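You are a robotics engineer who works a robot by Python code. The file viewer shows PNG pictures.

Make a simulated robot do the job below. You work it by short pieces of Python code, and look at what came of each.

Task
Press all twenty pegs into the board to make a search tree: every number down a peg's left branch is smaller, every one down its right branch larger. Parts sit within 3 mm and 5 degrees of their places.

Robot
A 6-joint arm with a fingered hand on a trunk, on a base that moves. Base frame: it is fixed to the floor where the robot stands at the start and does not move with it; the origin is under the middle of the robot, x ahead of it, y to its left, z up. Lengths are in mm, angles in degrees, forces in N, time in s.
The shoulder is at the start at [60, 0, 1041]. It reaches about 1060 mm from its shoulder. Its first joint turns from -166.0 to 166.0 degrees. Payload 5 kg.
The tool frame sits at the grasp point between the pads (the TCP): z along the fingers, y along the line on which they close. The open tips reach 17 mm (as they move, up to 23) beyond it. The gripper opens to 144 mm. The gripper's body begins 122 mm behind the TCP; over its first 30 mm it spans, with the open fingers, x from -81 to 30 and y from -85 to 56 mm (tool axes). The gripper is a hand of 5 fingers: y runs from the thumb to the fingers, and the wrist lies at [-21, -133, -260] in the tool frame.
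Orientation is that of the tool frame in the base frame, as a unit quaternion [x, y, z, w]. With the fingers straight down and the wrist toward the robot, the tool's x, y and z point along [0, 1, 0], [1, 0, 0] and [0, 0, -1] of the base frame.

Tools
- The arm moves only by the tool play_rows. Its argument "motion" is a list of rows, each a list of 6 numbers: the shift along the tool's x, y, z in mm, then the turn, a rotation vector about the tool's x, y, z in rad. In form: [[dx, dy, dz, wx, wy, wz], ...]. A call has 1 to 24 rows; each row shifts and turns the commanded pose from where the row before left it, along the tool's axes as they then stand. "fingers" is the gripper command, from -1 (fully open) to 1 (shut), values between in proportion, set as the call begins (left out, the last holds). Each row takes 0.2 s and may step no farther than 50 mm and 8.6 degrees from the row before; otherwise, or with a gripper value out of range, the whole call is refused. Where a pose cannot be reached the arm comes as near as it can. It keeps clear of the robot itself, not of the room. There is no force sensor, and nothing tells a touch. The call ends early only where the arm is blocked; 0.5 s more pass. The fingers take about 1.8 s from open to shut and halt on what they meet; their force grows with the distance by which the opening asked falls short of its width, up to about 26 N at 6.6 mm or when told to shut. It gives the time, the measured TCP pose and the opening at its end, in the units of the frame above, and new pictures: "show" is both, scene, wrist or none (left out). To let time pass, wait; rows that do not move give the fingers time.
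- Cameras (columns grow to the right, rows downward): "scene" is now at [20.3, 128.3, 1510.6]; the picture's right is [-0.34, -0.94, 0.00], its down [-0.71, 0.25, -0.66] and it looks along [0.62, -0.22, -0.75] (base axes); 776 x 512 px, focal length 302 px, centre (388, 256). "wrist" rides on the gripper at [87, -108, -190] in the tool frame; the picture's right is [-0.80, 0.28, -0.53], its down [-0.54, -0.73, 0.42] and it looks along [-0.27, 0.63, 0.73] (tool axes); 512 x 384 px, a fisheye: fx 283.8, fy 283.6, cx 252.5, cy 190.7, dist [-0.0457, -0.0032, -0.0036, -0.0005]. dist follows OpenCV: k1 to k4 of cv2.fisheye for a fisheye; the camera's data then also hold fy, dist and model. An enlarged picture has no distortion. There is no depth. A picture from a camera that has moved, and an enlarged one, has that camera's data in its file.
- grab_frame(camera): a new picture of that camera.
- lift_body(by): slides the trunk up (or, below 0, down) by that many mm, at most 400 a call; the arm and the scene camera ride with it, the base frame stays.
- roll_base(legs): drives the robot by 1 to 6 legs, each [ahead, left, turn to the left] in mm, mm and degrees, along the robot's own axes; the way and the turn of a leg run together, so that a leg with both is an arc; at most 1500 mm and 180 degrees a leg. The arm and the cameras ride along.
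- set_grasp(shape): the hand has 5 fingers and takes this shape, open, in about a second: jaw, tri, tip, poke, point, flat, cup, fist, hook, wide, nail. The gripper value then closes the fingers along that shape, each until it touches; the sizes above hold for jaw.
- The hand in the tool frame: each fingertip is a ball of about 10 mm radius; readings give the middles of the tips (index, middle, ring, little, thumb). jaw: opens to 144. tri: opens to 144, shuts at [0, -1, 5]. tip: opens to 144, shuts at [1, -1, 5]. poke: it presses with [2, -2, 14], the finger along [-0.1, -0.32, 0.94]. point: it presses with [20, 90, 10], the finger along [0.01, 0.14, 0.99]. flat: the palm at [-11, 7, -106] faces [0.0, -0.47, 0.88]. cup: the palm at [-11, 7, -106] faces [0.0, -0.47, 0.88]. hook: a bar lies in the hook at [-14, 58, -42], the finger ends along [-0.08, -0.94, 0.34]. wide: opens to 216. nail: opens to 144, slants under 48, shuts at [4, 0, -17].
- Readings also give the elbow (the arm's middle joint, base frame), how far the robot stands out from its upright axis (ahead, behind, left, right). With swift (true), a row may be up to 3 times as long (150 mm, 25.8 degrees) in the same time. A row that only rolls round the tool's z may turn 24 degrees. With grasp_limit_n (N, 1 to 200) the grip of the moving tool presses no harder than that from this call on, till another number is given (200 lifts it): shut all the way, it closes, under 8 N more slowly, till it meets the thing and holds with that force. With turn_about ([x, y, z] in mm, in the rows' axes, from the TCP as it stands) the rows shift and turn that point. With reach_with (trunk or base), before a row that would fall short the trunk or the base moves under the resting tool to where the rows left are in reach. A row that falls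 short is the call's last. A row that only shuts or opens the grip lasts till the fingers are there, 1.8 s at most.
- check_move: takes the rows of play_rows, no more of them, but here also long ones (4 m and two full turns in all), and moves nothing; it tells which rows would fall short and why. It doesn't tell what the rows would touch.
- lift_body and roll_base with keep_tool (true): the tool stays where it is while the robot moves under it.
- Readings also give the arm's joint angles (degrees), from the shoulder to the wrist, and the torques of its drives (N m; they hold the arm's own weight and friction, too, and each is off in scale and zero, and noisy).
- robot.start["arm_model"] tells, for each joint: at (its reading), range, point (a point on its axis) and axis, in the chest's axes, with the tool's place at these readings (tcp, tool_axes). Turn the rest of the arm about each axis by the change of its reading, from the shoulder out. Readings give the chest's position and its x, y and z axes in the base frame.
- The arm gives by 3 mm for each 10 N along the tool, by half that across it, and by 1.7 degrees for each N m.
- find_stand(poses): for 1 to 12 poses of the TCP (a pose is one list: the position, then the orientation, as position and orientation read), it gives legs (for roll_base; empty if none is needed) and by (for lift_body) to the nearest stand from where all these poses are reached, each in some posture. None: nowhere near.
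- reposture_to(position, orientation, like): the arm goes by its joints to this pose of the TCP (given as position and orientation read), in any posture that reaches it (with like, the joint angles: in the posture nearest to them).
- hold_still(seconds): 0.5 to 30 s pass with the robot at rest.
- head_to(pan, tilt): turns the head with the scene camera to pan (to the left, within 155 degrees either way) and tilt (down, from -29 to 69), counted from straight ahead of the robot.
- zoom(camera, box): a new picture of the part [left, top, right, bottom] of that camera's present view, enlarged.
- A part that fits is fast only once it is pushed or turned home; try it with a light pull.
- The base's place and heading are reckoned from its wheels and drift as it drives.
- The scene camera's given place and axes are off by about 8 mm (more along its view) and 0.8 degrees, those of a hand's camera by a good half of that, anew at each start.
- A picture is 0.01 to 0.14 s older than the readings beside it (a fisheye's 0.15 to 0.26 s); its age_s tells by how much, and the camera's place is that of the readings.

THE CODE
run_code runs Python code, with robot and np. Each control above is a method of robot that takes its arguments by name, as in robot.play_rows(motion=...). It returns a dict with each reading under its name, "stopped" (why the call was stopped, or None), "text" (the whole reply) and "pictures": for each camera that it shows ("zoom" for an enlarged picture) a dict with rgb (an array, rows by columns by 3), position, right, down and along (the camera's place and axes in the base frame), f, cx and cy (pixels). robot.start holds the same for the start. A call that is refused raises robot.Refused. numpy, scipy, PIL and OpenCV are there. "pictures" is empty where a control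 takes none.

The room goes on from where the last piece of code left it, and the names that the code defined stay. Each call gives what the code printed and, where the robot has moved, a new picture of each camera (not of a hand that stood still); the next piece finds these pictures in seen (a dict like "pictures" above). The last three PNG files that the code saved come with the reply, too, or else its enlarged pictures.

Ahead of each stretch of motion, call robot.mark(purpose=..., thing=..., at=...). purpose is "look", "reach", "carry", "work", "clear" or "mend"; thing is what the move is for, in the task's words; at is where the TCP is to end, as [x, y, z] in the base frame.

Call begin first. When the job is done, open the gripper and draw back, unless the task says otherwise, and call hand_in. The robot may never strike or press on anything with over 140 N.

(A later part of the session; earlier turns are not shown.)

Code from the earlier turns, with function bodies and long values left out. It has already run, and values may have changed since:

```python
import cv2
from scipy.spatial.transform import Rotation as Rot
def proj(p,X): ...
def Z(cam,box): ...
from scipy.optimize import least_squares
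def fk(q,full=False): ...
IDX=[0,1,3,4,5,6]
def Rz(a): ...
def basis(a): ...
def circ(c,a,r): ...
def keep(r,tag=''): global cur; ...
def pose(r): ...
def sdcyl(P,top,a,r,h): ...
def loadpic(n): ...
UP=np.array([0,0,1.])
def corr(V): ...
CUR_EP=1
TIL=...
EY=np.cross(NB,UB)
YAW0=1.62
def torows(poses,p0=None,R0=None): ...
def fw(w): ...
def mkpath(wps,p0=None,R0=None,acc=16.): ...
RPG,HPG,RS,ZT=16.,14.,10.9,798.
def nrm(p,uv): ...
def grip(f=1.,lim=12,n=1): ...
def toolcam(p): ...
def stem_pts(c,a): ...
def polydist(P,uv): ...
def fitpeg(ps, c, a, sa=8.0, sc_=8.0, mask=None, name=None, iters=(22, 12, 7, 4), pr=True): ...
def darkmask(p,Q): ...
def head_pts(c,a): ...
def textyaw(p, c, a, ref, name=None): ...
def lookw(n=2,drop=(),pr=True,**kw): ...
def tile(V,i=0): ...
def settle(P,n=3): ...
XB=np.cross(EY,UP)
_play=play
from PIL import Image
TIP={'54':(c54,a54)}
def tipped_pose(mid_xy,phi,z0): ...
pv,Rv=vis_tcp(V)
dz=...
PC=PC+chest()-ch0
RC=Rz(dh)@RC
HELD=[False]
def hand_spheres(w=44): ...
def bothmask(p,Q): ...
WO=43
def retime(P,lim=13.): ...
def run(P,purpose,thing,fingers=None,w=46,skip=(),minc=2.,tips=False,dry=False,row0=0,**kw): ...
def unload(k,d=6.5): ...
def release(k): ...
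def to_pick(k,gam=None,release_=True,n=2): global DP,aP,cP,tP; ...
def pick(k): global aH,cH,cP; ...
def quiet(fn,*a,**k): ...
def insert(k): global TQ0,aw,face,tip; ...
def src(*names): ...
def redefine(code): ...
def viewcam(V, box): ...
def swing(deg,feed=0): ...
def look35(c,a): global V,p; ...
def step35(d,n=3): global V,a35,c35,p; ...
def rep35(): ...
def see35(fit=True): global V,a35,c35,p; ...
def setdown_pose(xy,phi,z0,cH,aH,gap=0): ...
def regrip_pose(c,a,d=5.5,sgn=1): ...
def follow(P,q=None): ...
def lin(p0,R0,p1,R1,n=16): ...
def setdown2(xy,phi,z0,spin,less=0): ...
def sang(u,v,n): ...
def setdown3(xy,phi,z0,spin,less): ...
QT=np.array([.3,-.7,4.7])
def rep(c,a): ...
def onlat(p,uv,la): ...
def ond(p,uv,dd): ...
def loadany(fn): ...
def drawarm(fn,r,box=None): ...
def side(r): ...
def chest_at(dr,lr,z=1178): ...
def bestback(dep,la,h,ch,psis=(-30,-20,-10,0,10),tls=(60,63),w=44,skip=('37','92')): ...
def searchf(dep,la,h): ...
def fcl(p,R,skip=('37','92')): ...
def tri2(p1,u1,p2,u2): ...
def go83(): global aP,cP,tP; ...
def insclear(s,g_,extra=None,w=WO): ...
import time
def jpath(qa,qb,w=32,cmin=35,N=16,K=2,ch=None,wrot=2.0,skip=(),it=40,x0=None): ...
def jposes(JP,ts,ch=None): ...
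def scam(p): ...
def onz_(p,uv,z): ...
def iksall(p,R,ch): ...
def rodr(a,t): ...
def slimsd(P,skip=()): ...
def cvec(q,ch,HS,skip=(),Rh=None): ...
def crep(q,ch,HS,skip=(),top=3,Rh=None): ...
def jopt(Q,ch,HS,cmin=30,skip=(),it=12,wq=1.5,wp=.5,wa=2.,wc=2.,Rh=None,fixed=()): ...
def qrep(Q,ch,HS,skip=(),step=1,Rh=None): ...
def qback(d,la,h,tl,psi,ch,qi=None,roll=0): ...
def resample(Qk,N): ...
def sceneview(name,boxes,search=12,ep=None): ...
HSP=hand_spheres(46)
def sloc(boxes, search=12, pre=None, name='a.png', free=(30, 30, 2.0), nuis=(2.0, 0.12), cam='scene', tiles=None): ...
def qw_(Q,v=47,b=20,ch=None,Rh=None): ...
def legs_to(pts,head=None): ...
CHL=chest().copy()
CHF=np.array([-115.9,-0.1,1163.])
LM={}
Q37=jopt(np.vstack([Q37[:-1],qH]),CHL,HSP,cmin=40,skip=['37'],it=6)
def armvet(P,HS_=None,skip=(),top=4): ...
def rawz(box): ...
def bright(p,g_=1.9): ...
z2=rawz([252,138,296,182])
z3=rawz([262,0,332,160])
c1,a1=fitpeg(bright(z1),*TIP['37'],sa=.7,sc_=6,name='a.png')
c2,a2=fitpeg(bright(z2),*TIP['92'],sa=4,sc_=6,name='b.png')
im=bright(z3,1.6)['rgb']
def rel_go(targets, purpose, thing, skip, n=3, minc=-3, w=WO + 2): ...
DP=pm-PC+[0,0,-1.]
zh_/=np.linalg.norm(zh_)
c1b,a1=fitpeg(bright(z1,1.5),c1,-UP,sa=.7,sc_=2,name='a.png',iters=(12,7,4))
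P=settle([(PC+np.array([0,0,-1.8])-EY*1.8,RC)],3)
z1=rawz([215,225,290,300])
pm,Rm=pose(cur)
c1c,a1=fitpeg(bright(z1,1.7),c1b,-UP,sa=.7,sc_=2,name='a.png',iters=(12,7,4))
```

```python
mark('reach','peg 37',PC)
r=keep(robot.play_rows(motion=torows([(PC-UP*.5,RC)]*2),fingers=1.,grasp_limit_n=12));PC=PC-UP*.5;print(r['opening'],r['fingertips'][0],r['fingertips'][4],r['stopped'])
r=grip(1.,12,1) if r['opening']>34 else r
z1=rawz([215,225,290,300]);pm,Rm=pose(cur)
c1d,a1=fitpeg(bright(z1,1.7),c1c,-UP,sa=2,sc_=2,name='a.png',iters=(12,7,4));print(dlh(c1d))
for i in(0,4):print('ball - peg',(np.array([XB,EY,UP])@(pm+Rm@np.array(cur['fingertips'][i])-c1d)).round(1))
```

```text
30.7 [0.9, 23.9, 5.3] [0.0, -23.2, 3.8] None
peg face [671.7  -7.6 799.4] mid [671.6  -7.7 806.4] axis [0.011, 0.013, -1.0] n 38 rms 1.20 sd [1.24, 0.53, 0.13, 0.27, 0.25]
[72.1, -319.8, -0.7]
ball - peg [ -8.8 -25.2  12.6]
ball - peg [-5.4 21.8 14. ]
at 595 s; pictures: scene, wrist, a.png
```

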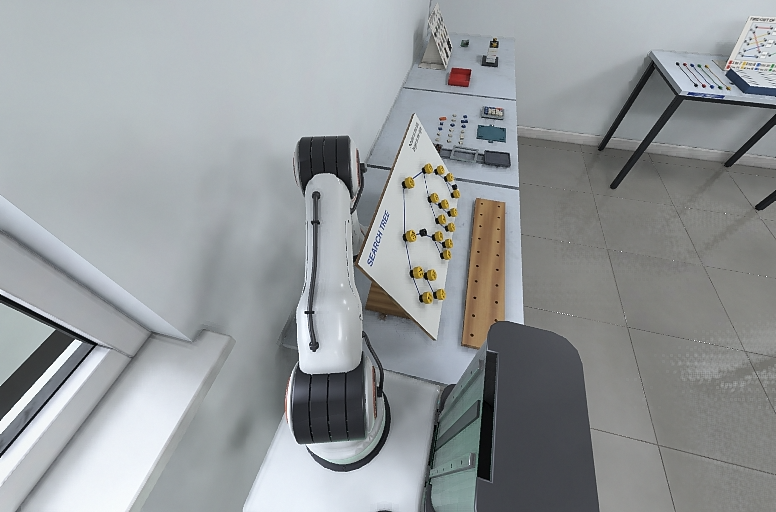

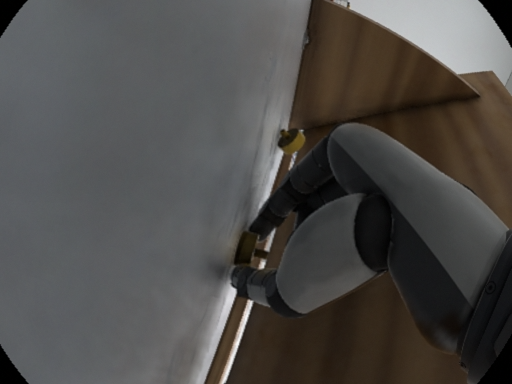

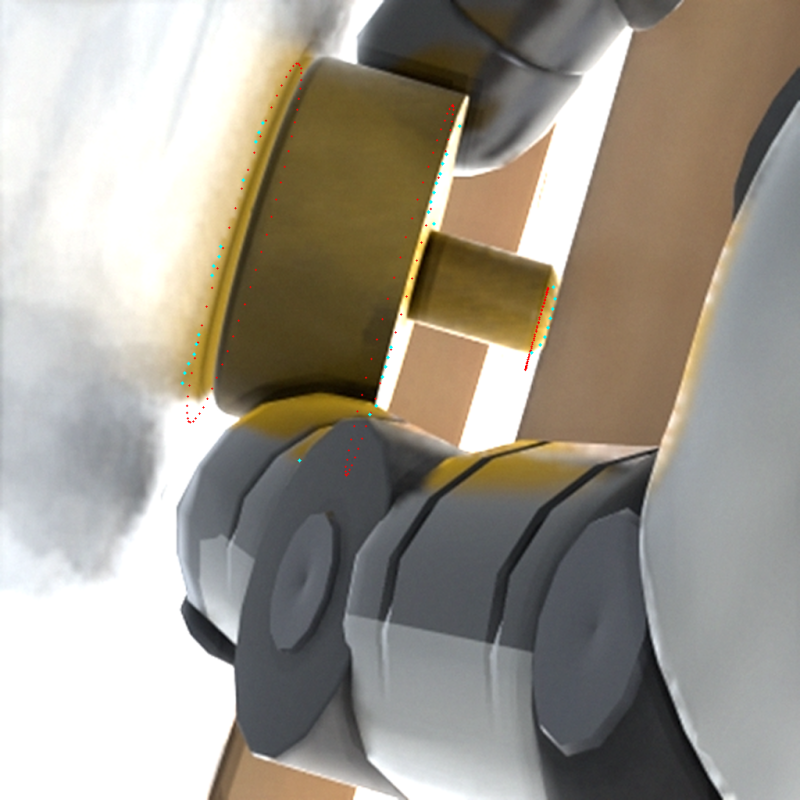

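```python
def hfit(cam,head,stem,c,a,s=800/512,sa=4.,sc_=4.,name='a.png',g_=1.7):
    head=np.array(head,float).reshape(-1,2)/s;stem=np.array(stem,float).reshape(-1,2)/s;e1,e2,_=basis(a)
    def mk(x):
        b=a+np.radians(x[3])*e1+np.radians(x[4])*e2;b/=np.linalg.norm(b);return c-7*a+x[:3]+7*b,b
    def f(x):
        cc,b=mk(x);return np.r_[polydist(head,proj(cam,head_pts(cc,b))),polydist(stem,proj(cam,np.vstack([stem_pts(cc,b),circ(cc-8*b,b,4.)]))) if len(stem) else [],x[:3]/sc_,x[3:]/sa]
    r=least_squares(f,np.zeros(5));cc,b=mk(r.x);print('face',cc.round(1),'axis',b.round(3).tolist(),r.fun.round(1),'sd',np.sqrt(np.diag(np.linalg.inv(r.jac.T@r.jac))).round(1))
    im=cv2.resize(bright(cam,g_)['rgb'],None,fx=2,fy=2,interpolation=cv2.INTER_CUBIC)
    for q in proj(cam,np.vstack([circ(cc-.4*b,b,15.5),circ(cc-14*b,b,15.9),circ(cc-25.5*b,b,4)]))[::2]:cv2.circle(im,(int(2*q[0]),int(2*q[1])),1,(255,0,0),-1)
    Image.fromarray(im).resize((800,800)).save(name);return cc,b
c1d,a1=hfit(z1,[(330,58),(400,78),(460,95),(297,85),(262,178),(232,297),(215,385),(232,415),(458,170),(442,230),(398,365)],[(445,233),(545,263),(420,321),(525,350),(552,310)],c1c+[0,0,1],-UP)
for i in(0,4):print('ball - peg',(np.array([XB,EY,UP])@(pm+Rm@np.array(cur['fingertips'][i])-c1d)).round(1))
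cH=Rm.T@(c1d-pm);aH=Rm.T@a1;print(cH,aH.round(3).tolist(),np.degrees(np.arccos(-aH[2])))
```

```text
face [664.8 -12.7 800.2] axis [-0.002, 0.019, -1.0] [-0.  -0.2 -0.3  1.   0.6 -1.5  0.4  0.9  1.7  1.1 -2.5 -0.4 -1.1 -0.8 -1.9 -0.   0.3 -1.1 -0.1 -0.  -0.3] sd [0.8 0.4 0.1 0.3 0.3]
ball - peg [ -1.8 -20.4  11.9]
ball - peg [ 1.6 26.6 13.2]
[11.6  3.4 10.4] [0.875, -0.023, 0.484] 118.92381191550874
at 595 s; pictures: a.png
```

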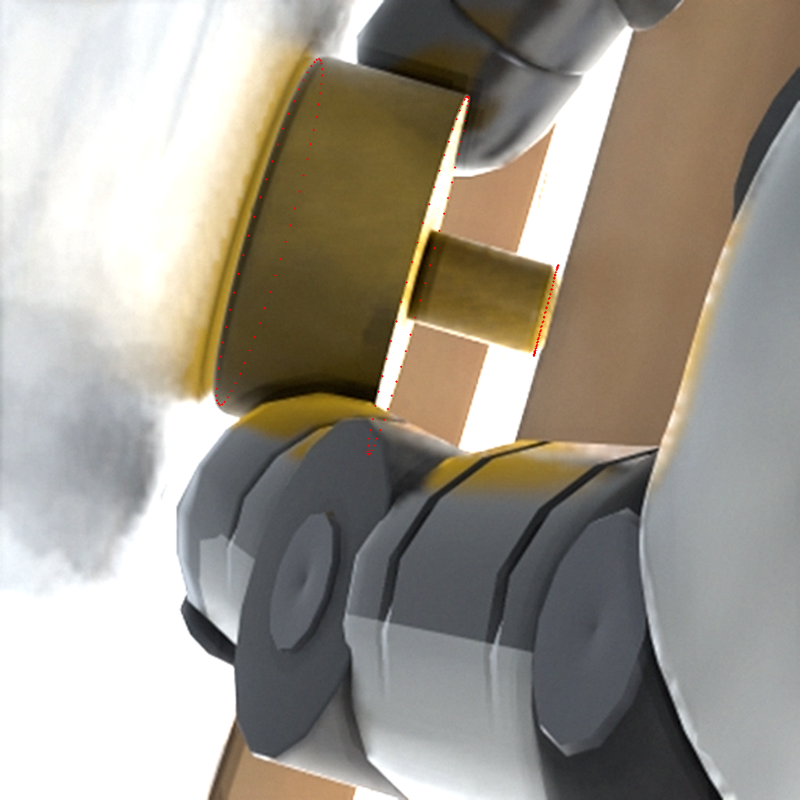

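```python
HELD[0]=True;HSH=hand_spheres(32);TIP0=dict(TIP);TIP.pop('37')
def laydown(d,la,az,el,z0=ZT+18):
    # the face looks along azimuth az (deg from XB); the stem points el below the horizontal; the head's rim rests on z0
    u=Rz(YAW0+az)@[1.,0,0];a=u*np.cos(np.radians(el))+UP*np.sin(np.radians(el))
    m=D3(d,la,0);m[2]=z0+15.9*np.cos(np.radians(el))+7*np.sin(np.radians(el));c=m+7*a
    yv=np.array([0,1.,0]);yv-=aH*(aH@yv);yv/=np.linalg.norm(yv);A=np.array([aH,yv,np.cross(aH,yv)]).T
    best=None
    for sg in(1,-1):
        w=sg*np.cross(UP,u);R=np.array([a,w,np.cross(a,w)]).T@A.T
        if best is None or R[2,2]<best[2,2]:best=R
    return c-best@cH,best,c,a
for la in(-329,-455):
  for d_ in(-160,-170):
    for az in(-30,-40,-50,-60):
        o=[]
        for el in(33,40):
            p_,R_,c_,a_=laydown(d_,la,az,el);q,e=fastik(p_,R_,CHL,[133,66,0,87,-48,-68,119])
            o.append((q[IDX].round().tolist() if el==33 else '',round(e),[c for c in crep(q,CHL,HSH,top=5) if c[2] not in('tip','nail','peg')][:1]))
        print(la,d_,az,o)
```

```text
-329 -160 -30 [([140.0, 65.0, 86.0, -65.0, -72.0, 124.0], 0, [(-6, 'table', 'little')]), ('', 0, [(-18, 'table', 'little')])]
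-329 -160 -40 [([139.0, 61.0, 97.0, -52.0, -68.0, 114.0], 0, [(-6, 'table', 'little')]), ('', 0, [(-18, 'table', 'little')])]
-329 -160 -50 [([137.0, 58.0, 105.0, -36.0, -67.0, 106.0], 0, [(-6, 'table', 'little')]), ('', 0, [(-18, 'table', 'little')])]
-329 -160 -60 [([133.0, 56.0, 112.0, -19.0, -68.0, 99.0], 0, [(-9, 'rack', 'little')]), ('', 0, [(-18, 'table', 'little')])]
-329 -170 -30 [([141.0, 66.0, 84.0, -66.0, -72.0, 126.0], 0, [(-6, 'table', 'little')]), ('', 0, [(-13, 'table', 'little')])]
-329 -170 -40 [([140.0, 61.0, 95.0, -53.0, -68.0, 116.0], 0, [(-6, 'table', 'little')]), ('', 0, [(-18, 'table', 'little')])]
-329 -170 -50 [([138.0, 58.0, 104.0, -38.0, -66.0, 107.0], 0, [(-6, 'table', 'little')]), ('', 0, [(-18, 'table', 'little')])]
-329 -170 -60 [([134.0, 56.0, 111.0, -20.0, -67.0, 100.0], 0, [(-6, 'table', 'little')]), ('', 0, [(-18, 'table', 'little')])]
-455 -160 -30 [([132.0, 75.0, 63.0, -68.0, -65.0, 136.0], 0, [(-6, 'table', 'little')]), ('', 0, [(-18, 'table', 'little')])]
-455 -160 -40 [([130.0, 69.0, 77.0, -54.0, -58.0, 123.0], 0, [(-6, 'table', 'little')]), ('', 0, [(-18, 'table', 'little')])]
-455 -160 -50 [([127.0, 65.0, 87.0, -37.0, -54.0, 111.0], 0, [(-6, 'table', 'little')]), ('', 0, [(-18, 'table', 'little')])]
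-455 -160 -60 [([123.0, 62.0, 94.0, -17.0, -54.0, 100.0], 0, [(-9, 'rack', 'little')]), ('', 0, [(-18, 'table', 'little')])]
-455 -170 -30 [([132.0, 76.0, 61.0, -69.0, -65.0, 138.0], 0, [(-6, 'table', 'little')]), ('', 0, [(-13, 'table', 'little')])]
-455 -170 -40 [([131.0, 70.0, 75.0, -55.0, -58.0, 125.0], 0, [(-6, 'table', 'little')]), ('', 0, [(-18, 'table', 'little')])]
-455 -170 -50 [([128.0, 65.0, 85.0, -38.0, -54.0, 112.0], 0, [(-6, 'table', 'little')]), ('', 0, [(-18, 'table', 'little')])]
-455 -170 -60 [([124.0, 62.0, 93.0, -19.0, -53.0, 101.0], 0, [(-6, 'table', 'little')]), ('', 0, [(-18, 'table', 'little')])]
at 595 s; pictures: none, as the robot has not moved
```

```python
qc=np.array(cur['joint angles'],float)
def qposes(Q):return [(fk(q)[:3,3]+CHL,fk(q)[:3,:3]) for q in Q]
for la,d_,az,el in[(-392,-172,-30,32),(-392,-172,-40,31),(-455,-172,-35,31),(-455,-172,-45,30),(-518,-172,-45,30),(-518,-165,-60,28)]:
    p_,R_,c_,a_=laydown(d_,la,az,el);q,e=fastik(p_,R_,CHL,[133,66,0,87,-48,-68,119])
    Qx=np.vstack([Q37[::-1][1::3],resample([Q37[0],q],9)[1:]])
    cm=robot.check_move(motion=torows(qposes(Qx)))
    print(la,d_,az,el,q[IDX].round().tolist(),[c for c in crep(q,CHL,HSH,top=5) if c[2] not in('tip','nail','peg')][:2],cm['text'][:260].split('\n')[0])
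```

```text
-392 -172 -30 32 [136.0, 69.0, 74.0, -67.0, -68.0, 130.0] [(-3, 'table', 'little'), (28, 'rack', 'mid')] would fall short: row 13 (row 13: the arm would meet the robot's body; short by 14.0 mm and 3.0 degrees; no clear posture reaches the last pose from here; it does with the base -71.0 mm ahead and 71.0 to the left; it does with the tool turned by [-6.0, 4.0, -1
-392 -172 -40 31 [135.0, 64.0, 87.0, -55.0, -61.0, 118.0] [(-3, 'table', 'little'), (24, 'rack', 'ring')] every row is in reach
-455 -172 -35 31 [131.0, 71.0, 69.0, -64.0, -59.0, 130.0] [(-3, 'table', 'little'), (28, 'rack', 'mid')] every row is in reach
-455 -172 -45 30 [129.0, 66.0, 81.0, -49.0, -52.0, 117.0] [(-1, 'table', 'little'), (20, 'rack', 'ring')] every row is in reach
-518 -172 -45 30 [125.0, 72.0, 68.0, -54.0, -46.0, 124.0] [(-1, 'table', 'little'), (20, 'rack', 'ring')] every row is in reach
-518 -165 -60 28 [119.0, 64.0, 82.0, -21.0, -39.0, 98.0] [(1, 'rack', 'little'), (2, 'table', 'little')] every row is in reach
at 595 s; pictures: scene, wrist
```

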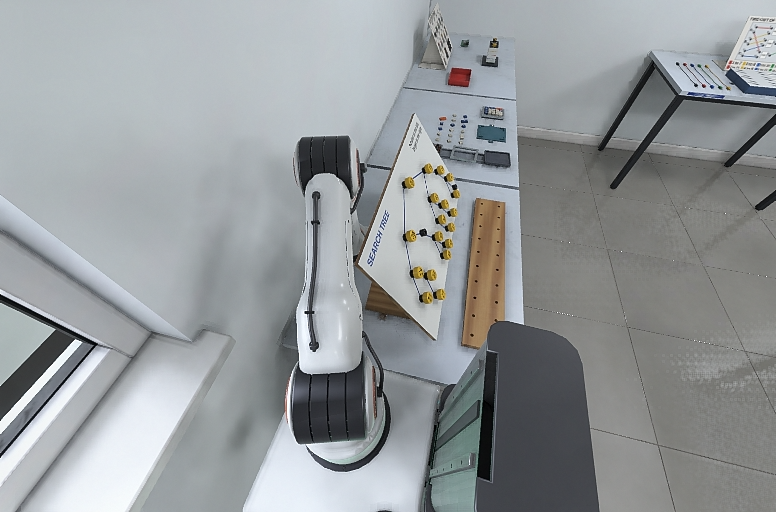

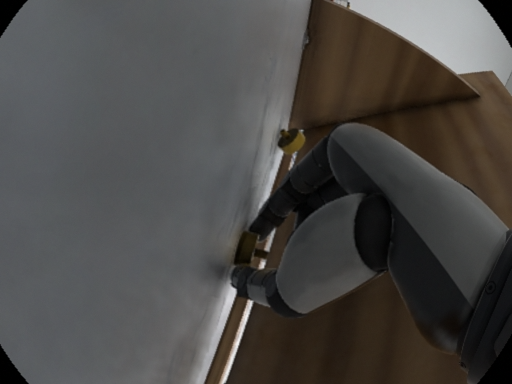

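```python
HELD[0]=False
for az in(-65,-42,-20):
    c_,a_=tipped_pose(D3(-172,-455,0)[:2],np.radians(YAW0+az),ZT+18)
    for sg in(1,-1):
        p_,R_=regrip_pose(c_,a_,6,sg)
        print(az,sg,[(q[IDX].round().tolist(),[c for c in crep(q,CHF,HSP,top=5) if c[2] not in('tip','nail','peg')][:1]) for q in iksall(p_,R_,CHF) if q[5]<0])
HELD[0]=True
pL,RL,cL,aL=laydown(-171,-455,-42,30.5);qL,e=fastik(pL+UP*28,RL,CHL,[133,66,0,87,-48,-68,119])
q1,e=fastik(PC+DP+UP*16+XB*30,RC,CHL,qc)
t0=time.time();Qo=jopt(resample([q1,*Q37[::-1][1:-2],qL],30),CHL,HSH,cmin=42,it=14);print(time.time()-t0);qrep(Qo,CHL,HSH)
```

```text
-65 1 [([19.0, 75.0, 46.0, -121.0, -151.0, 1.0], [(-22, 'pegs', 'cam')])]
-65 -1 [([40.0, 58.0, 84.0, -101.0, -87.0, 120.0], [(10, 'rack', 'little')])]
-42 1 [([13.0, 74.0, 48.0, -142.0, -143.0, -20.0], [(-26, 'board', 'cam')])]
-42 -1 [([34.0, 68.0, 64.0, -105.0, -107.0, 128.0], [(10, 'rack', 'little')])]
-20 1 []
-20 -1 [([28.0, 78.0, 44.0, -102.0, -130.0, 137.0], [(5, 'pegs', 'little')])]
10.322368860244751
[96.0, -322.0, 27.0] tilt 61 [67.0, 54.0, 105.0, 104.0, -74.0, -74.0] [(13, 'table', 'peg'), (24, 'table', 'cam'), (36, 'board', 'little')]
[124.0, -341.0, 57.0] tilt 59 [66.0, 49.0, 108.0, 97.0, -70.0, -75.0] [(41, 'board', 'little'), (43, 'table', 'peg'), (47, 'wall', 'wrist')]
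[151.0, -359.0, 87.0] tilt 57 [65.0, 43.0, 111.0, 91.0, -66.0, -76.0] [(43, 'wall', 'wrist'), (44, 'board', 'little'), (56, 'pegs', 'little')]
[178.0, -376.0, 118.0] tilt 56 [65.0, 39.0, 113.0, 84.0, -61.0, -76.0] [(41, 'wall', 'wrist'), (46, 'board', 'little'), (58, 'pegs', 'little')]
[204.0, -391.0, 151.0] tilt 55 [65.0, 34.0, 115.0, 78.0, -57.0, -76.0] [(41, 'wall', 'wrist'), (46, 'board', 'little'), (58, 'pegs', 'little')]
[228.0, -406.0, 184.0] tilt 54 [65.0, 30.0, 116.0, 72.0, -54.0, -75.0] [(41, 'wall', 'wrist'), (41, 'board', 'heel'), (60, 'wall', 'fore')]
[247.0, -418.0, 218.0] tilt 53 [65.0, 26.0, 116.0, 67.0, -50.0, -73.0] [(41, 'board', 'little'), (42, 'wall', 'cam'), (64, 'wall', 'fore')]
[260.0, -430.0, 253.0] tilt 52 [66.0, 23.0, 116.0, 62.0, -46.0, -70.0] [(40, 'wall', 'cam'), (50, 'board', 'little'), (63, 'board', 'tIP')]
[267.0, -441.0, 287.0] tilt 50 [67.0, 20.0, 115.0, 57.0, -42.0, -66.0] [(40, 'wall', 'cam'), (50, 'board', 'tIP'), (64, 'board', 'ring')]
[271.0, -450.0, 320.0] tilt 48 [69.0, 17.0, 114.0, 54.0, -38.0, -61.0] [(40, 'wall', 'cam'), (42, 'board', 'tip'), (81, 'board', 'ring')]
[267.0, -460.0, 350.0] tilt 47 [71.0, 15.0, 113.0, 51.0, -36.0, -55.0] [(41, 'board', 'tip'), (44, 'wall', 'cam'), (95, 'wall', 'idx')]
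[254.0, -468.0, 374.0] tilt 46 [73.0, 13.0, 113.0, 48.0, -34.0, -48.0] [(43, 'board', 'tip'), (55, 'wall', 'cam'), (102, 'pegs', 'tip')]
[233.0, -476.0, 390.0] tilt 46 [75.0, 13.0, 112.0, 45.0, -34.0, -42.0] [(43, 'board', 'tip'), (72, 'wall', 'cam'), (101, 'pegs', 'tip')]
[207.0, -483.0, 397.0] tilt 46 [78.0, 13.0, 112.0, 41.0, -34.0, -35.0] [(41, 'board', 'tip'), (93, 'wall', 'cam'), (93, 'pegs', 'tip')]
[180.0, -489.0, 394.0] tilt 45 [81.0, 13.0, 112.0, 37.0, -34.0, -27.0] [(41, 'board', 'tip'), (77, 'pegs', 'tip'), (95, 'board', 'heel')]
[151.0, -494.0, 383.0] tilt 45 [84.0, 15.0, 112.0, 33.0, -35.0, -19.0] [(47, 'board', 'tip'), (58, 'pegs', 'tip'), (85, 'board', 'heel')]
[123.0, -498.0, 367.0] tilt 44 [88.0, 17.0, 112.0, 28.0, -36.0, -11.0] [(43, 'pegs', 'tip'), (58, 'board', 'tIP'), (78, 'board', 'heel')]
[96.0, -502.0, 347.0] tilt 44 [91.0, 19.0, 112.0, 23.0, -38.0, -2.0] [(41, 'pegs', 'tip'), (67, 'board', 'cam'), (67, 'board', 'tIP')]
[71.0, -504.0, 325.0] tilt 43 [94.0, 21.0, 112.0, 18.0, -39.0, 7.0] [(46, 'pegs', 'tIP'), (50, 'board', 'cam'), (70, 'pegs', 'heel')]
[47.0, -505.0, 301.0] tilt 43 [97.0, 24.0, 111.0, 12.0, -41.0, 17.0] [(42, 'board', 'cam'), (52, 'pegs', 'tIP'), (68, 'pegs', 'heel')]
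[24.0, -504.0, 276.0] tilt 43 [101.0, 28.0, 110.0, 6.0, -42.0, 27.0] [(50, 'board', 'cam'), (53, 'pegs', 'cam'), (56, 'pegs', 'tip')]
[1.0, -503.0, 251.0] tilt 43 [104.0, 31.0, 109.0, -0.0, -44.0, 37.0] [(48, 'pegs', 'cam'), (59, 'pegs', 'tip'), (68, 'board', 'cam')]
[-22.0, -500.0, 226.0] tilt 43 [108.0, 34.0, 107.0, -7.0, -45.0, 48.0] [(59, 'pegs', 'cam'), (63, 'pegs', 'tip'), (87, 'board', 'cam')]
[-44.0, -496.0, 202.0] tilt 44 [111.0, 38.0, 105.0, -14.0, -46.0, 58.0] [(66, 'pegs', 'tip'), (80, 'pegs', 'cam'), (94, 'board', 'tip')]
[-66.0, -491.0, 177.0] tilt 46 [115.0, 42.0, 102.0, -20.0, -48.0, 69.0] [(70, 'pegs', 'tip'), (98, 'board', 'tip'), (102, 'pegs', 'cam')]
[-87.0, -485.0, 153.0] tilt 48 [118.0, 46.0, 99.0, -27.0, -49.0, 79.0] [(73, 'pegs', 'tip'), (101, 'board', 'tip'), (112, 'rack', 'tip')]
[-109.0, -477.0, 129.0] tilt 51 [121.0, 51.0, 95.0, -34.0, -50.0, 90.0] [(78, 'pegs', 'tip'), (90, 'rack', 'tip'), (100, 'rack', 'little')]
[-130.0, -469.0, 106.0] tilt 54 [124.0, 55.0, 90.0, -41.0, -52.0, 101.0] [(69, 'rack', 'tip'), (70, 'rack', 'little'), (86, 'pegs', 'tip')]
[-151.0, -459.0, 83.0] tilt 57 [127.0, 59.0, 86.0, -48.0, -53.0, 112.0] [(48, 'rack', 'little'), (49, 'rack', 'tip'), (56, 'table', 'little')]
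[-171.0, -449.0, 60.0] tilt 59 [130.0, 64.0, 80.0, -55.0, -54.0, 122.0] [(26, 'table', 'little'), (29, 'rack', 'tip'), (41, 'rack', 'little')]
at 595 s; pictures: none, as the robot has not moved
```

```python
P=mkpath([(PC+UP*6+XB*2,RC,6,2),(PC+UP*17+XB*30,RC,16,0)],acc=8.);armvet(P,HSH)
run(P,'carry','peg 37',w=32,minc=-3)
zh=toolcam(Z('wrist',[215,225,290,300]));print(cur['fingertips'][0],cur['fingertips'][4])
im=cv2.resize(bright(zh,1.5)['rgb'],None,fx=2,fy=2,interpolation=cv2.INTER_CUBIC)
for q in proj(zh,np.vstack([circ(cH-.4*aH,aH,15.5),circ(cH-14*aH,aH,15.9),circ(cH-25.5*aH,aH,4)]))[::2]:cv2.circle(im,(int(2*q[0]),int(2*q[1])),1,(255,0,0),-1)
Image.fromarray(im).resize((800,800)).save('a.png')
```

```text
arm+hand [(1.6, 'table', 'peg', 0), (12.0, 'table', 'cam', 0), (19.5, 'board', 'little', 0), (25.0, 'board', 'fore', 0)]
5 rows; ik err 0.0 max dq [1. 1. 0. 2. 0. 1.] min|J6| 73 end [ 67.  54. 105. 104. -74. -74.] 
   clear [(1.6, 'table', 'peg', 0), (19.5, 'board', 'little', 0), (33.5, 'sRLL', 'little', 0), (53.8, 'wall', 'wrist', 4)]
t 596.1 pos [699.   -9.1 832.1] err [-1.4  0.   2. ] ang 0.45 open 30.6 q [ 68.  54. 105. 104. -74. -74.] chest z 1164.3
[0.9, 23.9, 5.3] [0.0, -23.2, 3.8]
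at 596 s; pictures: scene, wrist, a.png
```

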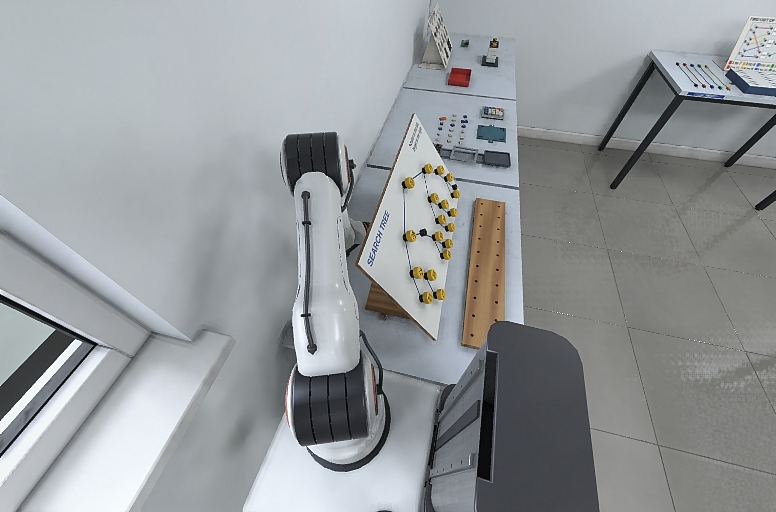

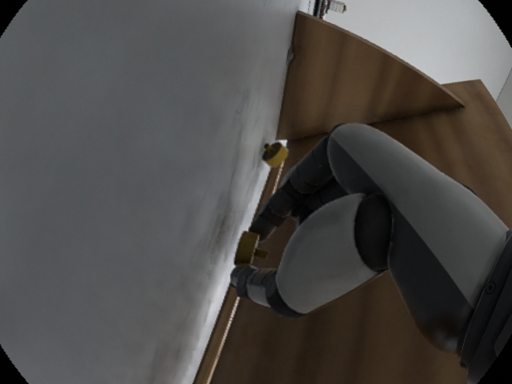

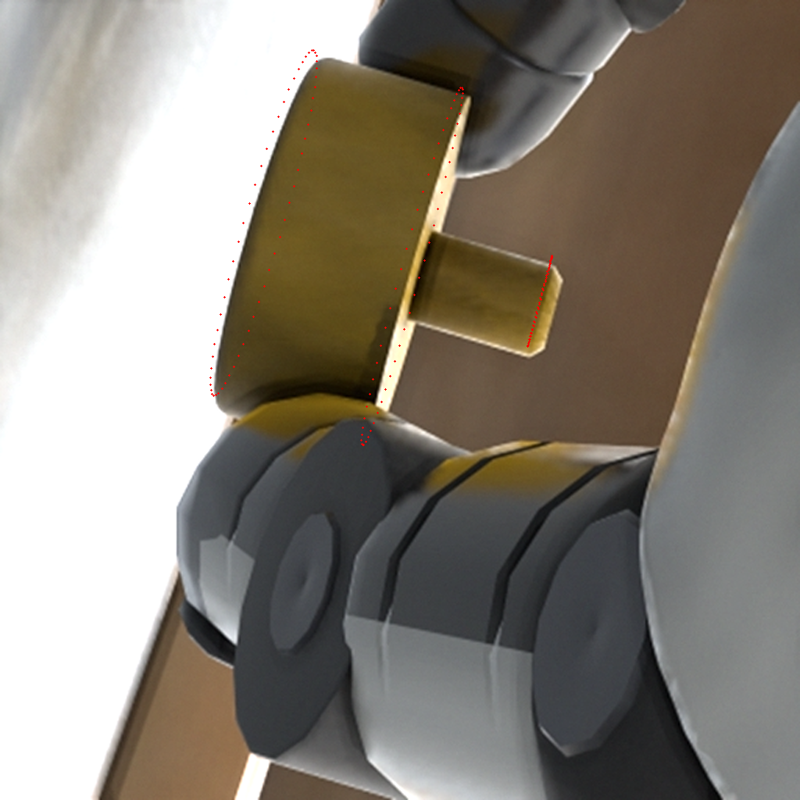

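```python
cH,aH=hfit(zh,[(330,58),(400,78),(460,95),(297,85),(262,178),(232,297),(215,385),(232,415),(460,170),(445,230),(400,365)],[(445,235),(545,263),(420,322),(525,353),(555,310)],cH,aH,name='b.png')
HSH=hand_spheres(32)
pL,RL,cL,aL=laydown(-171,-455,-42,30.5);qL,e=fastik(pL+UP*24,RL,CHL,Qo[-1]);Qo[-1]=qL
DP=np.array([-.5,0,2.])
W=qw_(Qo[2:-1:2],36,22)+qw_(Qo[-1:],20,0);P=settle(retime(mkpath(W,acc=10.)));o=armvet(P,HSH,top=6)
cm=robot.check_move(motion=torows([(w[0],w[1]) for w in W]));print(cm['text'][:200])
if 'every row' in cm['text'] and o[0][0]>15:
    run(P,'carry','peg 37',w=32,minc=12)
    V=lookw(3,first=((205,205,305,305),));print(cur['fingertips'][0],cur['fingertips'][4])
    zh=toolcam(loadpic(TIL[V['name']][0]));cH2,aH2=fitpeg(zh,cH,aH,mask=bothmask,name='a.png',sa=3,sc_=1.5,iters=(14,8,4))
```

```text
face [11.1  2.4  9.5] axis [0.874, -0.018, 0.485] [ 0.1 -0.3 -0.2  1.5  0.6 -1.7  0.2  0.4  1.3  1.4 -2.5 -1.2 -0.4 -0.8 -1.   0.4 -0.1 -0.2 -0.2  0.  -0.1] sd [0.3 0.4 0.7 0.3 0.3]
arm+hand [(21.7, 'table', 'little', 32), (22.6, 'table', 'tip', 0), (24.6, 'rack', 'tip', 35), (35.8, 'board', 'little', 0), (37.0, 'board', 'tip', 15), (38.0, 'rack', 'ring', 32)]
every row is in reach
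fingertips at the last pose, as now bent (base frame): [[427.0, -160.0, 856.0], [383.0, -86.0, 891.0], [370.0, -70.0, 875.0], [359.0, -60.0, 865.0], [457.0, -123.0, 857.0]]
36 rows; ik err 0.0 max dq [ 4.  4.  4.  7.  4. 11.] min|J6| 34 end [130.  64.  80. -55. -54. 122.] 
   clear [(21.7, 'table', 'little', 32), (25.5, 'rack', 'peg', 32), (35.8, 'board', 'little', 0), (40.0, 'wall', 'cam', 10)]
t 600.3 pos [ 729.4 -180.4 1166.7] err [-1.6  1.1 -1.2] ang 0.44 open 30.5 q [ 88.  17. 112.  27. -37. -10.] chest z 1164.3
t 604.8 pos [ 429.3 -143.8  858.1] err [-0.6  0.6  1.9] ang 0.32 open 30.0 q [130.  64.  80. -55. -54. 122.] chest z 1164.8
pnp 10 rms 0.30 [1.43, -1.3, 0.17, -0.04, -0.11, 0.09] sd [0.31, 0.22, 0.51, 0.08, 0.07, 0.03]
vis [ 429.5 -145.4  858.7] DP [-0.4 -1.   2.5] dR [-0.07, 0.15, -0.15] ['hf9', 'sRRRR', 'hb8', 'hb9', 'hb10', 'qRRRL', 'qRLRR', 'hf6', 'hb7', 'hf10']
[0.9, 23.9, 5.3] [0.7, -22.7, 3.6]
peg face [11.1  3.2 11.1] mid [4.9 3.3 7.8] axis [0.884, -0.005, 0.468] n 54 rms 0.51 sd [0.26, 0.37, 0.59, 0.32, 0.28]
at 605 s; pictures: scene, wrist, b.png, a.png
```

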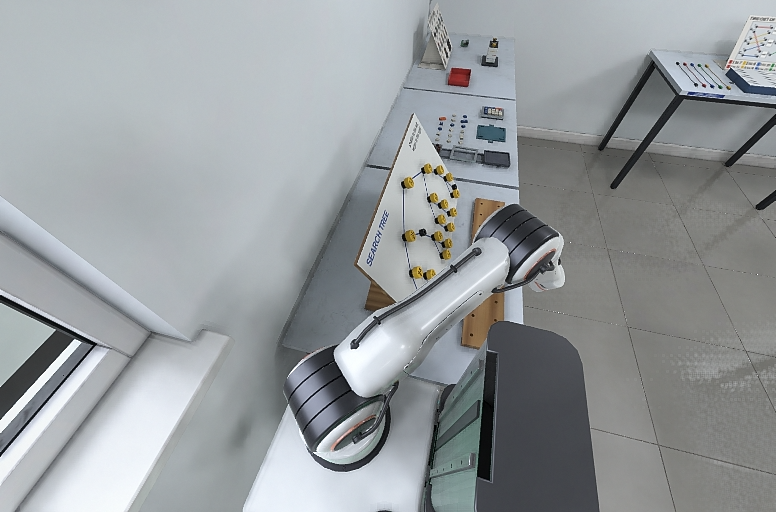

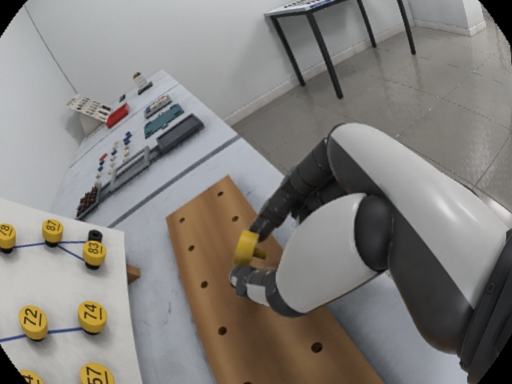

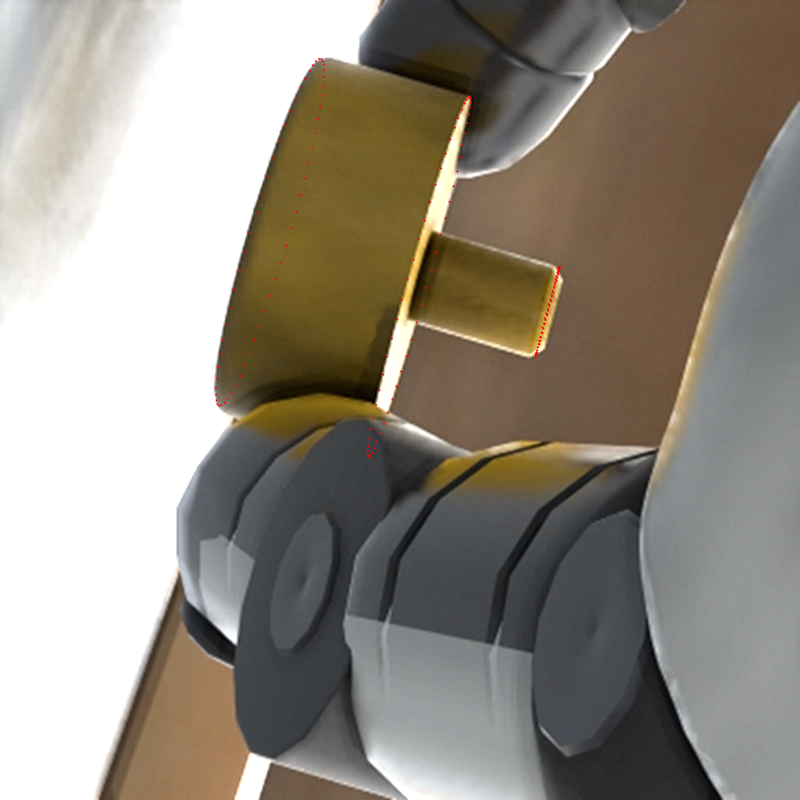

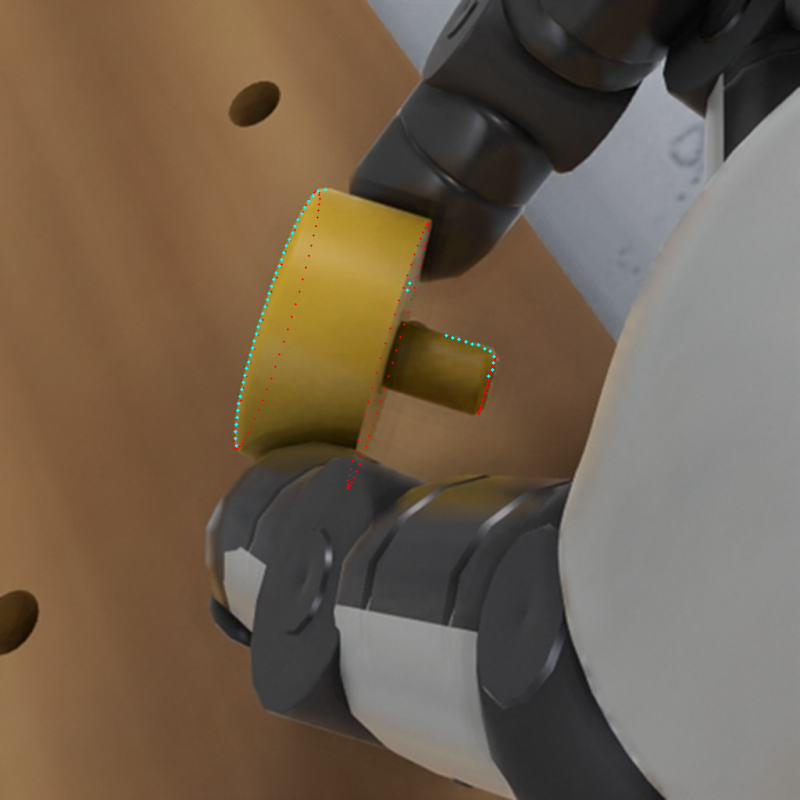

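```python
cH=.4*cH+.6*cH2;aH=nrm(.5*aH+.5*aH2);HSH=hand_spheres(32)
def rimlow(c,a):
    dn=-UP+a*a[2];dn/=np.linalg.norm(dn);return c-14*a+15.9*dn
def rep_held():
    c,a=pv+Rv@cH,Rv@aH;print('mid',dlh(c-7*a),'el %.1f'%np.degrees(np.arcsin(a[2])),'az %.0f'%sang(XB,a,UP),'rim over rack %.1f'%(rimlow(c,a)[2]-ZT-18),'stem tip %.1f'%((c-26*a)[2]-4*np.sqrt(1-a[2]**2)-ZT-18),'balls',[round((pv+Rv@cur['fingertips'][i])[2]-ZT-18,1) for i in(0,4)]);return c,a
c_,a_=rep_held();dz=rimlow(c_,a_)[2]-ZT-18+.3
P=settle(mkpath([(PC-UP*(dz-7),RC,12,3),(PC-UP*dz,RC,4,0)],acc=8.));armvet(P,HSH)
run(P,'carry','peg 37',w=32,minc=-4)
V=lookw(3,first=((205,205,305,305),));zh=toolcam(loadpic(TIL[V['name']][0]));cH2,aH2=fitpeg(zh,cH,aH,mask=bothmask,name='a.png',sa=3,sc_=1.,iters=(14,8,4));rep_held();print(cur['joint torques'])
```

```text
Traceback (most recent call last):
  File "code326", line 1, in <module>
    cH=.4*cH+.6*cH2;aH=nrm(.5*aH+.5*aH2);HSH=hand_spheres(32)
                       ~~~^^^^^^^^^^^^^^
TypeError: nrm() missing 1 required positional argument: 'uv'
at 605 s; pictures: none, as the robot has not moved
```

```python
unit=lambda v:np.array(v,float)/np.linalg.norm(v)
aH=unit(.5*aH+.5*aH2);HSH=hand_spheres(32);print(cH,aH)
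def rimlow(c,a):
    dn=-UP+a*a[2];dn/=np.linalg.norm(dn);return c-14*a+15.9*dn
def rep_held():
    c,a=pv+Rv@cH,Rv@aH;print('mid',dlh(c-7*a),'el %.1f'%np.degrees(np.arcsin(a[2])),'az %.0f'%sang(XB,a,UP),'rim over rack %.1f'%(rimlow(c,a)[2]-ZT-18),'stem tip %.1f'%((c-26*a)[2]-4*np.sqrt(1-a[2]**2)-ZT-18),'balls',[round((pv+Rv@cur['fingertips'][i])[2]-ZT-18,1) for i in(0,4)]);return c,a
c_,a_=rep_held();dz=rimlow(c_,a_)[2]-ZT-18+.3
P=settle(mkpath([(PC-UP*(dz-7),RC,12,3),(PC-UP*dz,RC,4,0)],acc=8.));armvet(P,HSH)
run(P,'carry','peg 37',w=32,minc=-4)
V=lookw(3,first=((205,205,305,305),));zh=toolcam(loadpic(TIL[V['name']][0]));cH2,aH2=fitpeg(zh,cH,aH,mask=bothmask,name='a.png',sa=3,sc_=1.,iters=(14,8,4));rep_held();print(cur['joint torques'])
```

```text
[11.1  2.9 10.5] [ 0.9 -0.   0.5]
mid [-170.4, -457.2, 59.2] el 31.0 az -42 rim over rack 23.9 stem tip 28.0 balls [np.float64(38.5), np.float64(39.5)]
arm+hand [(-2.0, 'table', 'little', 6), (0.8, 'rack', 'tip', 3), (18.8, 'table', 'tip', 3), (21.4, 'rack', 'ring', 6)]
7 rows; ik err 0.0 max dq [0. 1. 1. 0. 0. 0.] min|J6| 54 end [130.  68.  77. -54. -54. 121.] 
   clear [(-2.0, 'table', 'little', 3), (1.2, 'rack', 'peg', 3), (130.5, 'board', 'tip', 2)]
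t 606.3 pos [ 427.8 -145.1  835.3] err [-2.1 -0.7  3.4] ang 0.43 open 28.8 q [130.  68.  77. -54. -54. 121.] chest z 1164.8
pnp 10 rms 0.41 [2.25, -1.86, 1.37, 0.08, -0.1, 0.11] sd [0.29, 0.21, 0.49, 0.08, 0.07, 0.03]
vis [ 429.1 -147.   835.3] DP [-0.8 -2.6  3.3] dR [-0.11, 0.15, -0.15] ['hf9', 'hb7', 'hb8', 'hb9', 'hb10', 'sRRRR', 'qRRR', 'qRRRL', 'qRLRR', 'hf6']
peg face [11.   2.3  9.8] mid [4.9 2.4 6.5] axis [0.877, -0.015, 0.481] n 76 rms 0.32 sd [0.2, 0.25, 0.43, 0.23, 0.23]
mid [-170.8, -458.8, 35.8] el 31.0 az -42 rim over rack 0.6 stem tip 4.6 balls [np.float64(15.1), np.float64(14.6)]
[-0.22, -38.05, -0.14, -11.7, 1.45, -1.8, -0.28]
at 606 s; pictures: scene, wrist, a.png
```

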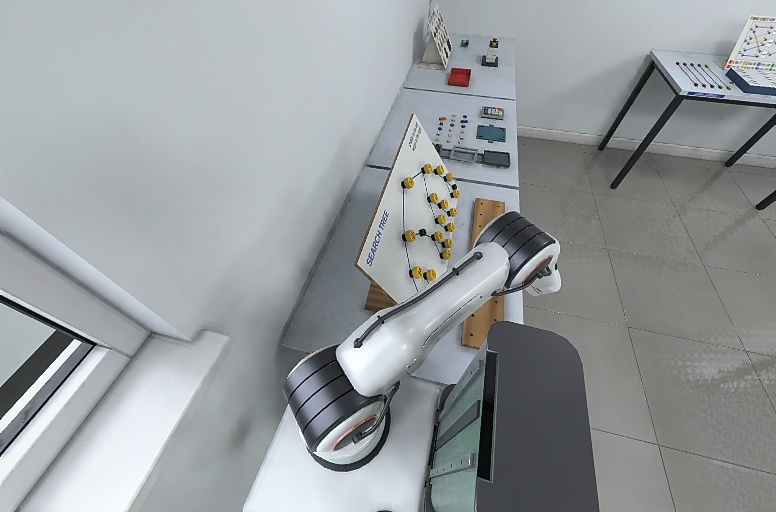

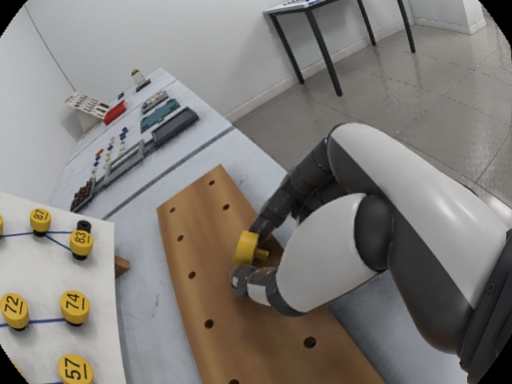

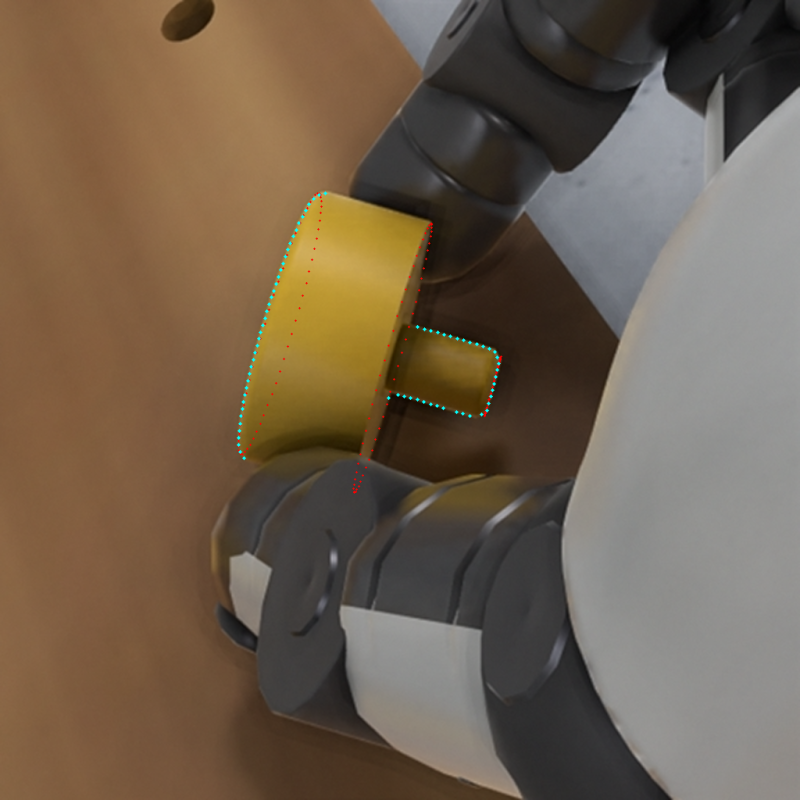

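```python
run(settle([(PC-UP*1.1,RC)],1),'carry','peg 37',w=32,minc=-5)
mark('clear','peg 37',PC);_play([(PC,RC)]*5,fw(WO));HELD[0]=False
V=lookw(3,first=((205,205,305,305),))
c_,a_=tipped_pose(D3(-173,-456,0)[:2],np.radians(YAW0-42),ZT+18);c37,a37=fitpeg(tile(V),c_,a_,mask=darkmask,name='a.png',sa=8,sc_=4);print(dlh(c37-7*a37),np.degrees(np.arccos(a37[2])),sang(XB,a37,UP))
```

```text
2 rows; ik err 0.0 max dq [0. 0. 1. 0. 0. 1.] min|J6| 54 end [130.  68.  77. -54. -54. 121.] 
   clear [(-2.3, 'table', 'little', 0), (1.0, 'rack', 'peg', 0), (130.9, 'board', 'tip', 0)]
t 606.8 pos [ 429.  -145.1  833.5] err [-0.9 -0.7  2.7] ang 0.43 open 28.8 q [130.  68.  77. -54. -54. 120.] chest z 1164.8
t 608.8 pos [ 429.  -144.6  833.4] err [-0.9 -0.2  2.6] ang 0.61 open 46.1 q [130.  67.  78. -54. -54. 120.] chest z 1164.8
pnp 12 rms 0.32 [1.24, -2.11, 0.09, -0.03, -0.1, 0.03] sd [0.25, 0.18, 0.43, 0.07, 0.06, 0.03]
vis [ 429.3 -146.   833.9] DP [-0.6 -1.5  3.1] dR [0.04, 0.39, -0.25] ['hf8', 'hb8', 'hb9', 'hf9', 'hb10', 'hf10', 'sRRRR', 'qRRR', 'qRRRL', 'qRLRR', 'hf6', 'hb7']
peg face [ 435.8 -137.8  838.4] mid [ 431.2 -138.8  833.2] axis [0.655, 0.148, 0.741] n 82 rms 0.30 sd [0.03, 0.31, 0.34, 0.35, 0.5]
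[-172.7, -442.6, 33.1] 42.15097695150084 10.759747599091462
at 609 s; pictures: scene, wrist, a.png
```

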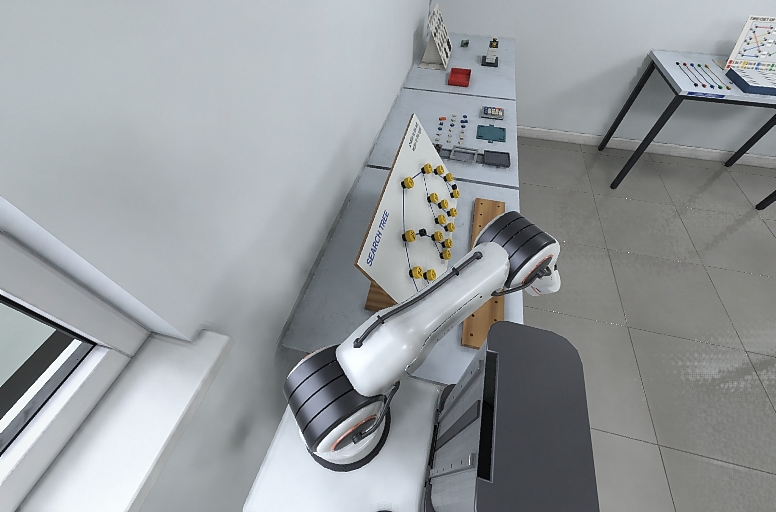

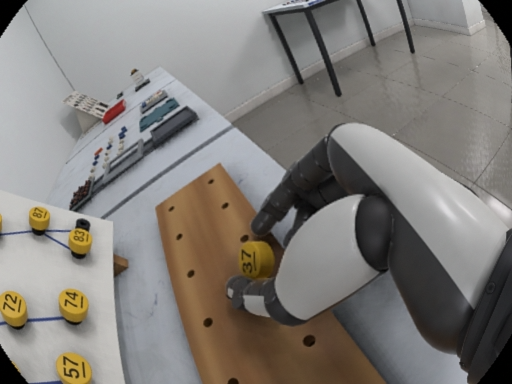

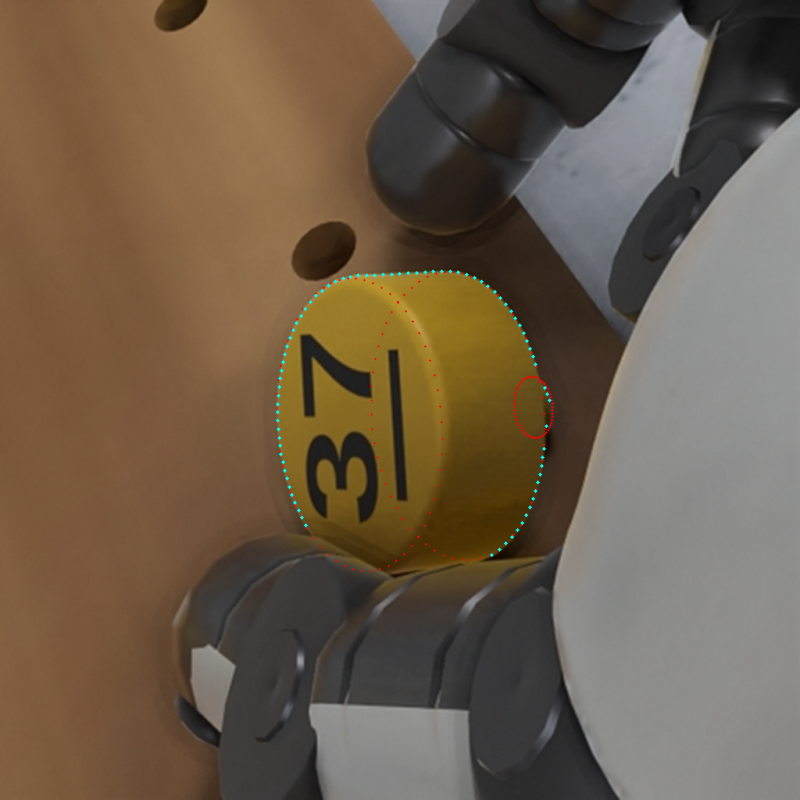

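```python
def pegsd(P,c,a):return np.minimum(sdcyl(P,c,a,15.9,14),sdcyl(P,c,a,4,26))
HSP=hand_spheres(46);S_,n_=HSP
def pegclear(p,R,c,a,top=3):
    d=pegsd(S_[:,:3]@R.T+p,c,a)-S_[:,3];o={}
    for i in np.argsort(d):o.setdefault(n_[i]+('T' if S_[i,1]<0 else 'I'),round(float(d[i]),1))
    return list(o.items())[:top]
print(pegclear(pv,Rv,c37,a37,5),cur['fingertips'][0],cur['fingertips'][4],Rv.T@(c37-7*a37-pv))
for dy in(0,-1.5,-3,-5):
    print(dy,[pegclear(pv+UP*h+Rv[:,1]*dy*min(1,h/3),Rv,c37,a37,2) for h in(3,8,15,22,30)])
b,im=textyaw(tile(V),c37,a37,unit(np.cross(a37,np.cross(UP,a37))));print('text vs up-slope',b)
upS=unit(np.cross(a37,np.cross(UP,a37)));t37=Rot.from_rotvec(a37*np.radians(b[1])).as_matrix()@upS;print('text up',t37.round(2).tolist(),'slope up',upS.round(2).tolist())
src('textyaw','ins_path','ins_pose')
```

```text
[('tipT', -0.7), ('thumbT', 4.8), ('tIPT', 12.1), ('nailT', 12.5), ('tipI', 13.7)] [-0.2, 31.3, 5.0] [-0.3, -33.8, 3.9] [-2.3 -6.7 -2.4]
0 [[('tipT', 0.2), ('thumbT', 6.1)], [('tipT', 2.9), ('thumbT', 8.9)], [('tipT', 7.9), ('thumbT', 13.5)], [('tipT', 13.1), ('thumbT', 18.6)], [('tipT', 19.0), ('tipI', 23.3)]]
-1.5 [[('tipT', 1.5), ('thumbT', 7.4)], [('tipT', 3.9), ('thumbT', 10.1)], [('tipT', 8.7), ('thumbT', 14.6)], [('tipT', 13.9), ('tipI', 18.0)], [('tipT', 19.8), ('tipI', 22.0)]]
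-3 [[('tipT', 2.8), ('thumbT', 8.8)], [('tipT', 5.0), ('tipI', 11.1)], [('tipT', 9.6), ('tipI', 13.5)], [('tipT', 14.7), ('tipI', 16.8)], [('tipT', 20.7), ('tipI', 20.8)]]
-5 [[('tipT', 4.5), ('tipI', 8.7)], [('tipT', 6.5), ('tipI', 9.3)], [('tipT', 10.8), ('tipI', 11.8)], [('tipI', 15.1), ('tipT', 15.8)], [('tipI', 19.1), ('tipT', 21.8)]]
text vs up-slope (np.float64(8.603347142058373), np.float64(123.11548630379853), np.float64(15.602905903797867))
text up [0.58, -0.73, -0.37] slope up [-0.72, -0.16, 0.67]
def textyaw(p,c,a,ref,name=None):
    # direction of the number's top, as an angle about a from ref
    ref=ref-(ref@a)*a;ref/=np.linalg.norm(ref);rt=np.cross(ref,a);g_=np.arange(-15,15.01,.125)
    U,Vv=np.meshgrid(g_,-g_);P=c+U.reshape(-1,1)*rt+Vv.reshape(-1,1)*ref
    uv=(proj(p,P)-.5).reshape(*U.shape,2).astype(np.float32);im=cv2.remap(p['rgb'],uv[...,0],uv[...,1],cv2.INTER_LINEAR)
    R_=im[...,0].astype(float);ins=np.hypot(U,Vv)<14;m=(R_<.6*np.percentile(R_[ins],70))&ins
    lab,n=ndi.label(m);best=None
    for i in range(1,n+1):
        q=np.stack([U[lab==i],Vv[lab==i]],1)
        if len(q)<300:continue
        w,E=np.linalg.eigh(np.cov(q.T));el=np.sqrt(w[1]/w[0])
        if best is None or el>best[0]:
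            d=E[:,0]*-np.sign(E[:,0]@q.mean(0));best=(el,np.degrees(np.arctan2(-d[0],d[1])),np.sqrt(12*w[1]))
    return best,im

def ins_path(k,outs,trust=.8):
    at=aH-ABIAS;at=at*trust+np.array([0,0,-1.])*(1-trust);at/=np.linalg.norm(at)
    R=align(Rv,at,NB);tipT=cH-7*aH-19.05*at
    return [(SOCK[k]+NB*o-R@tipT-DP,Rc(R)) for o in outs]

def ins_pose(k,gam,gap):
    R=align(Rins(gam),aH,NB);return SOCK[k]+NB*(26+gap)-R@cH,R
at 609 s; pictures: none, as the robot has not moved
```

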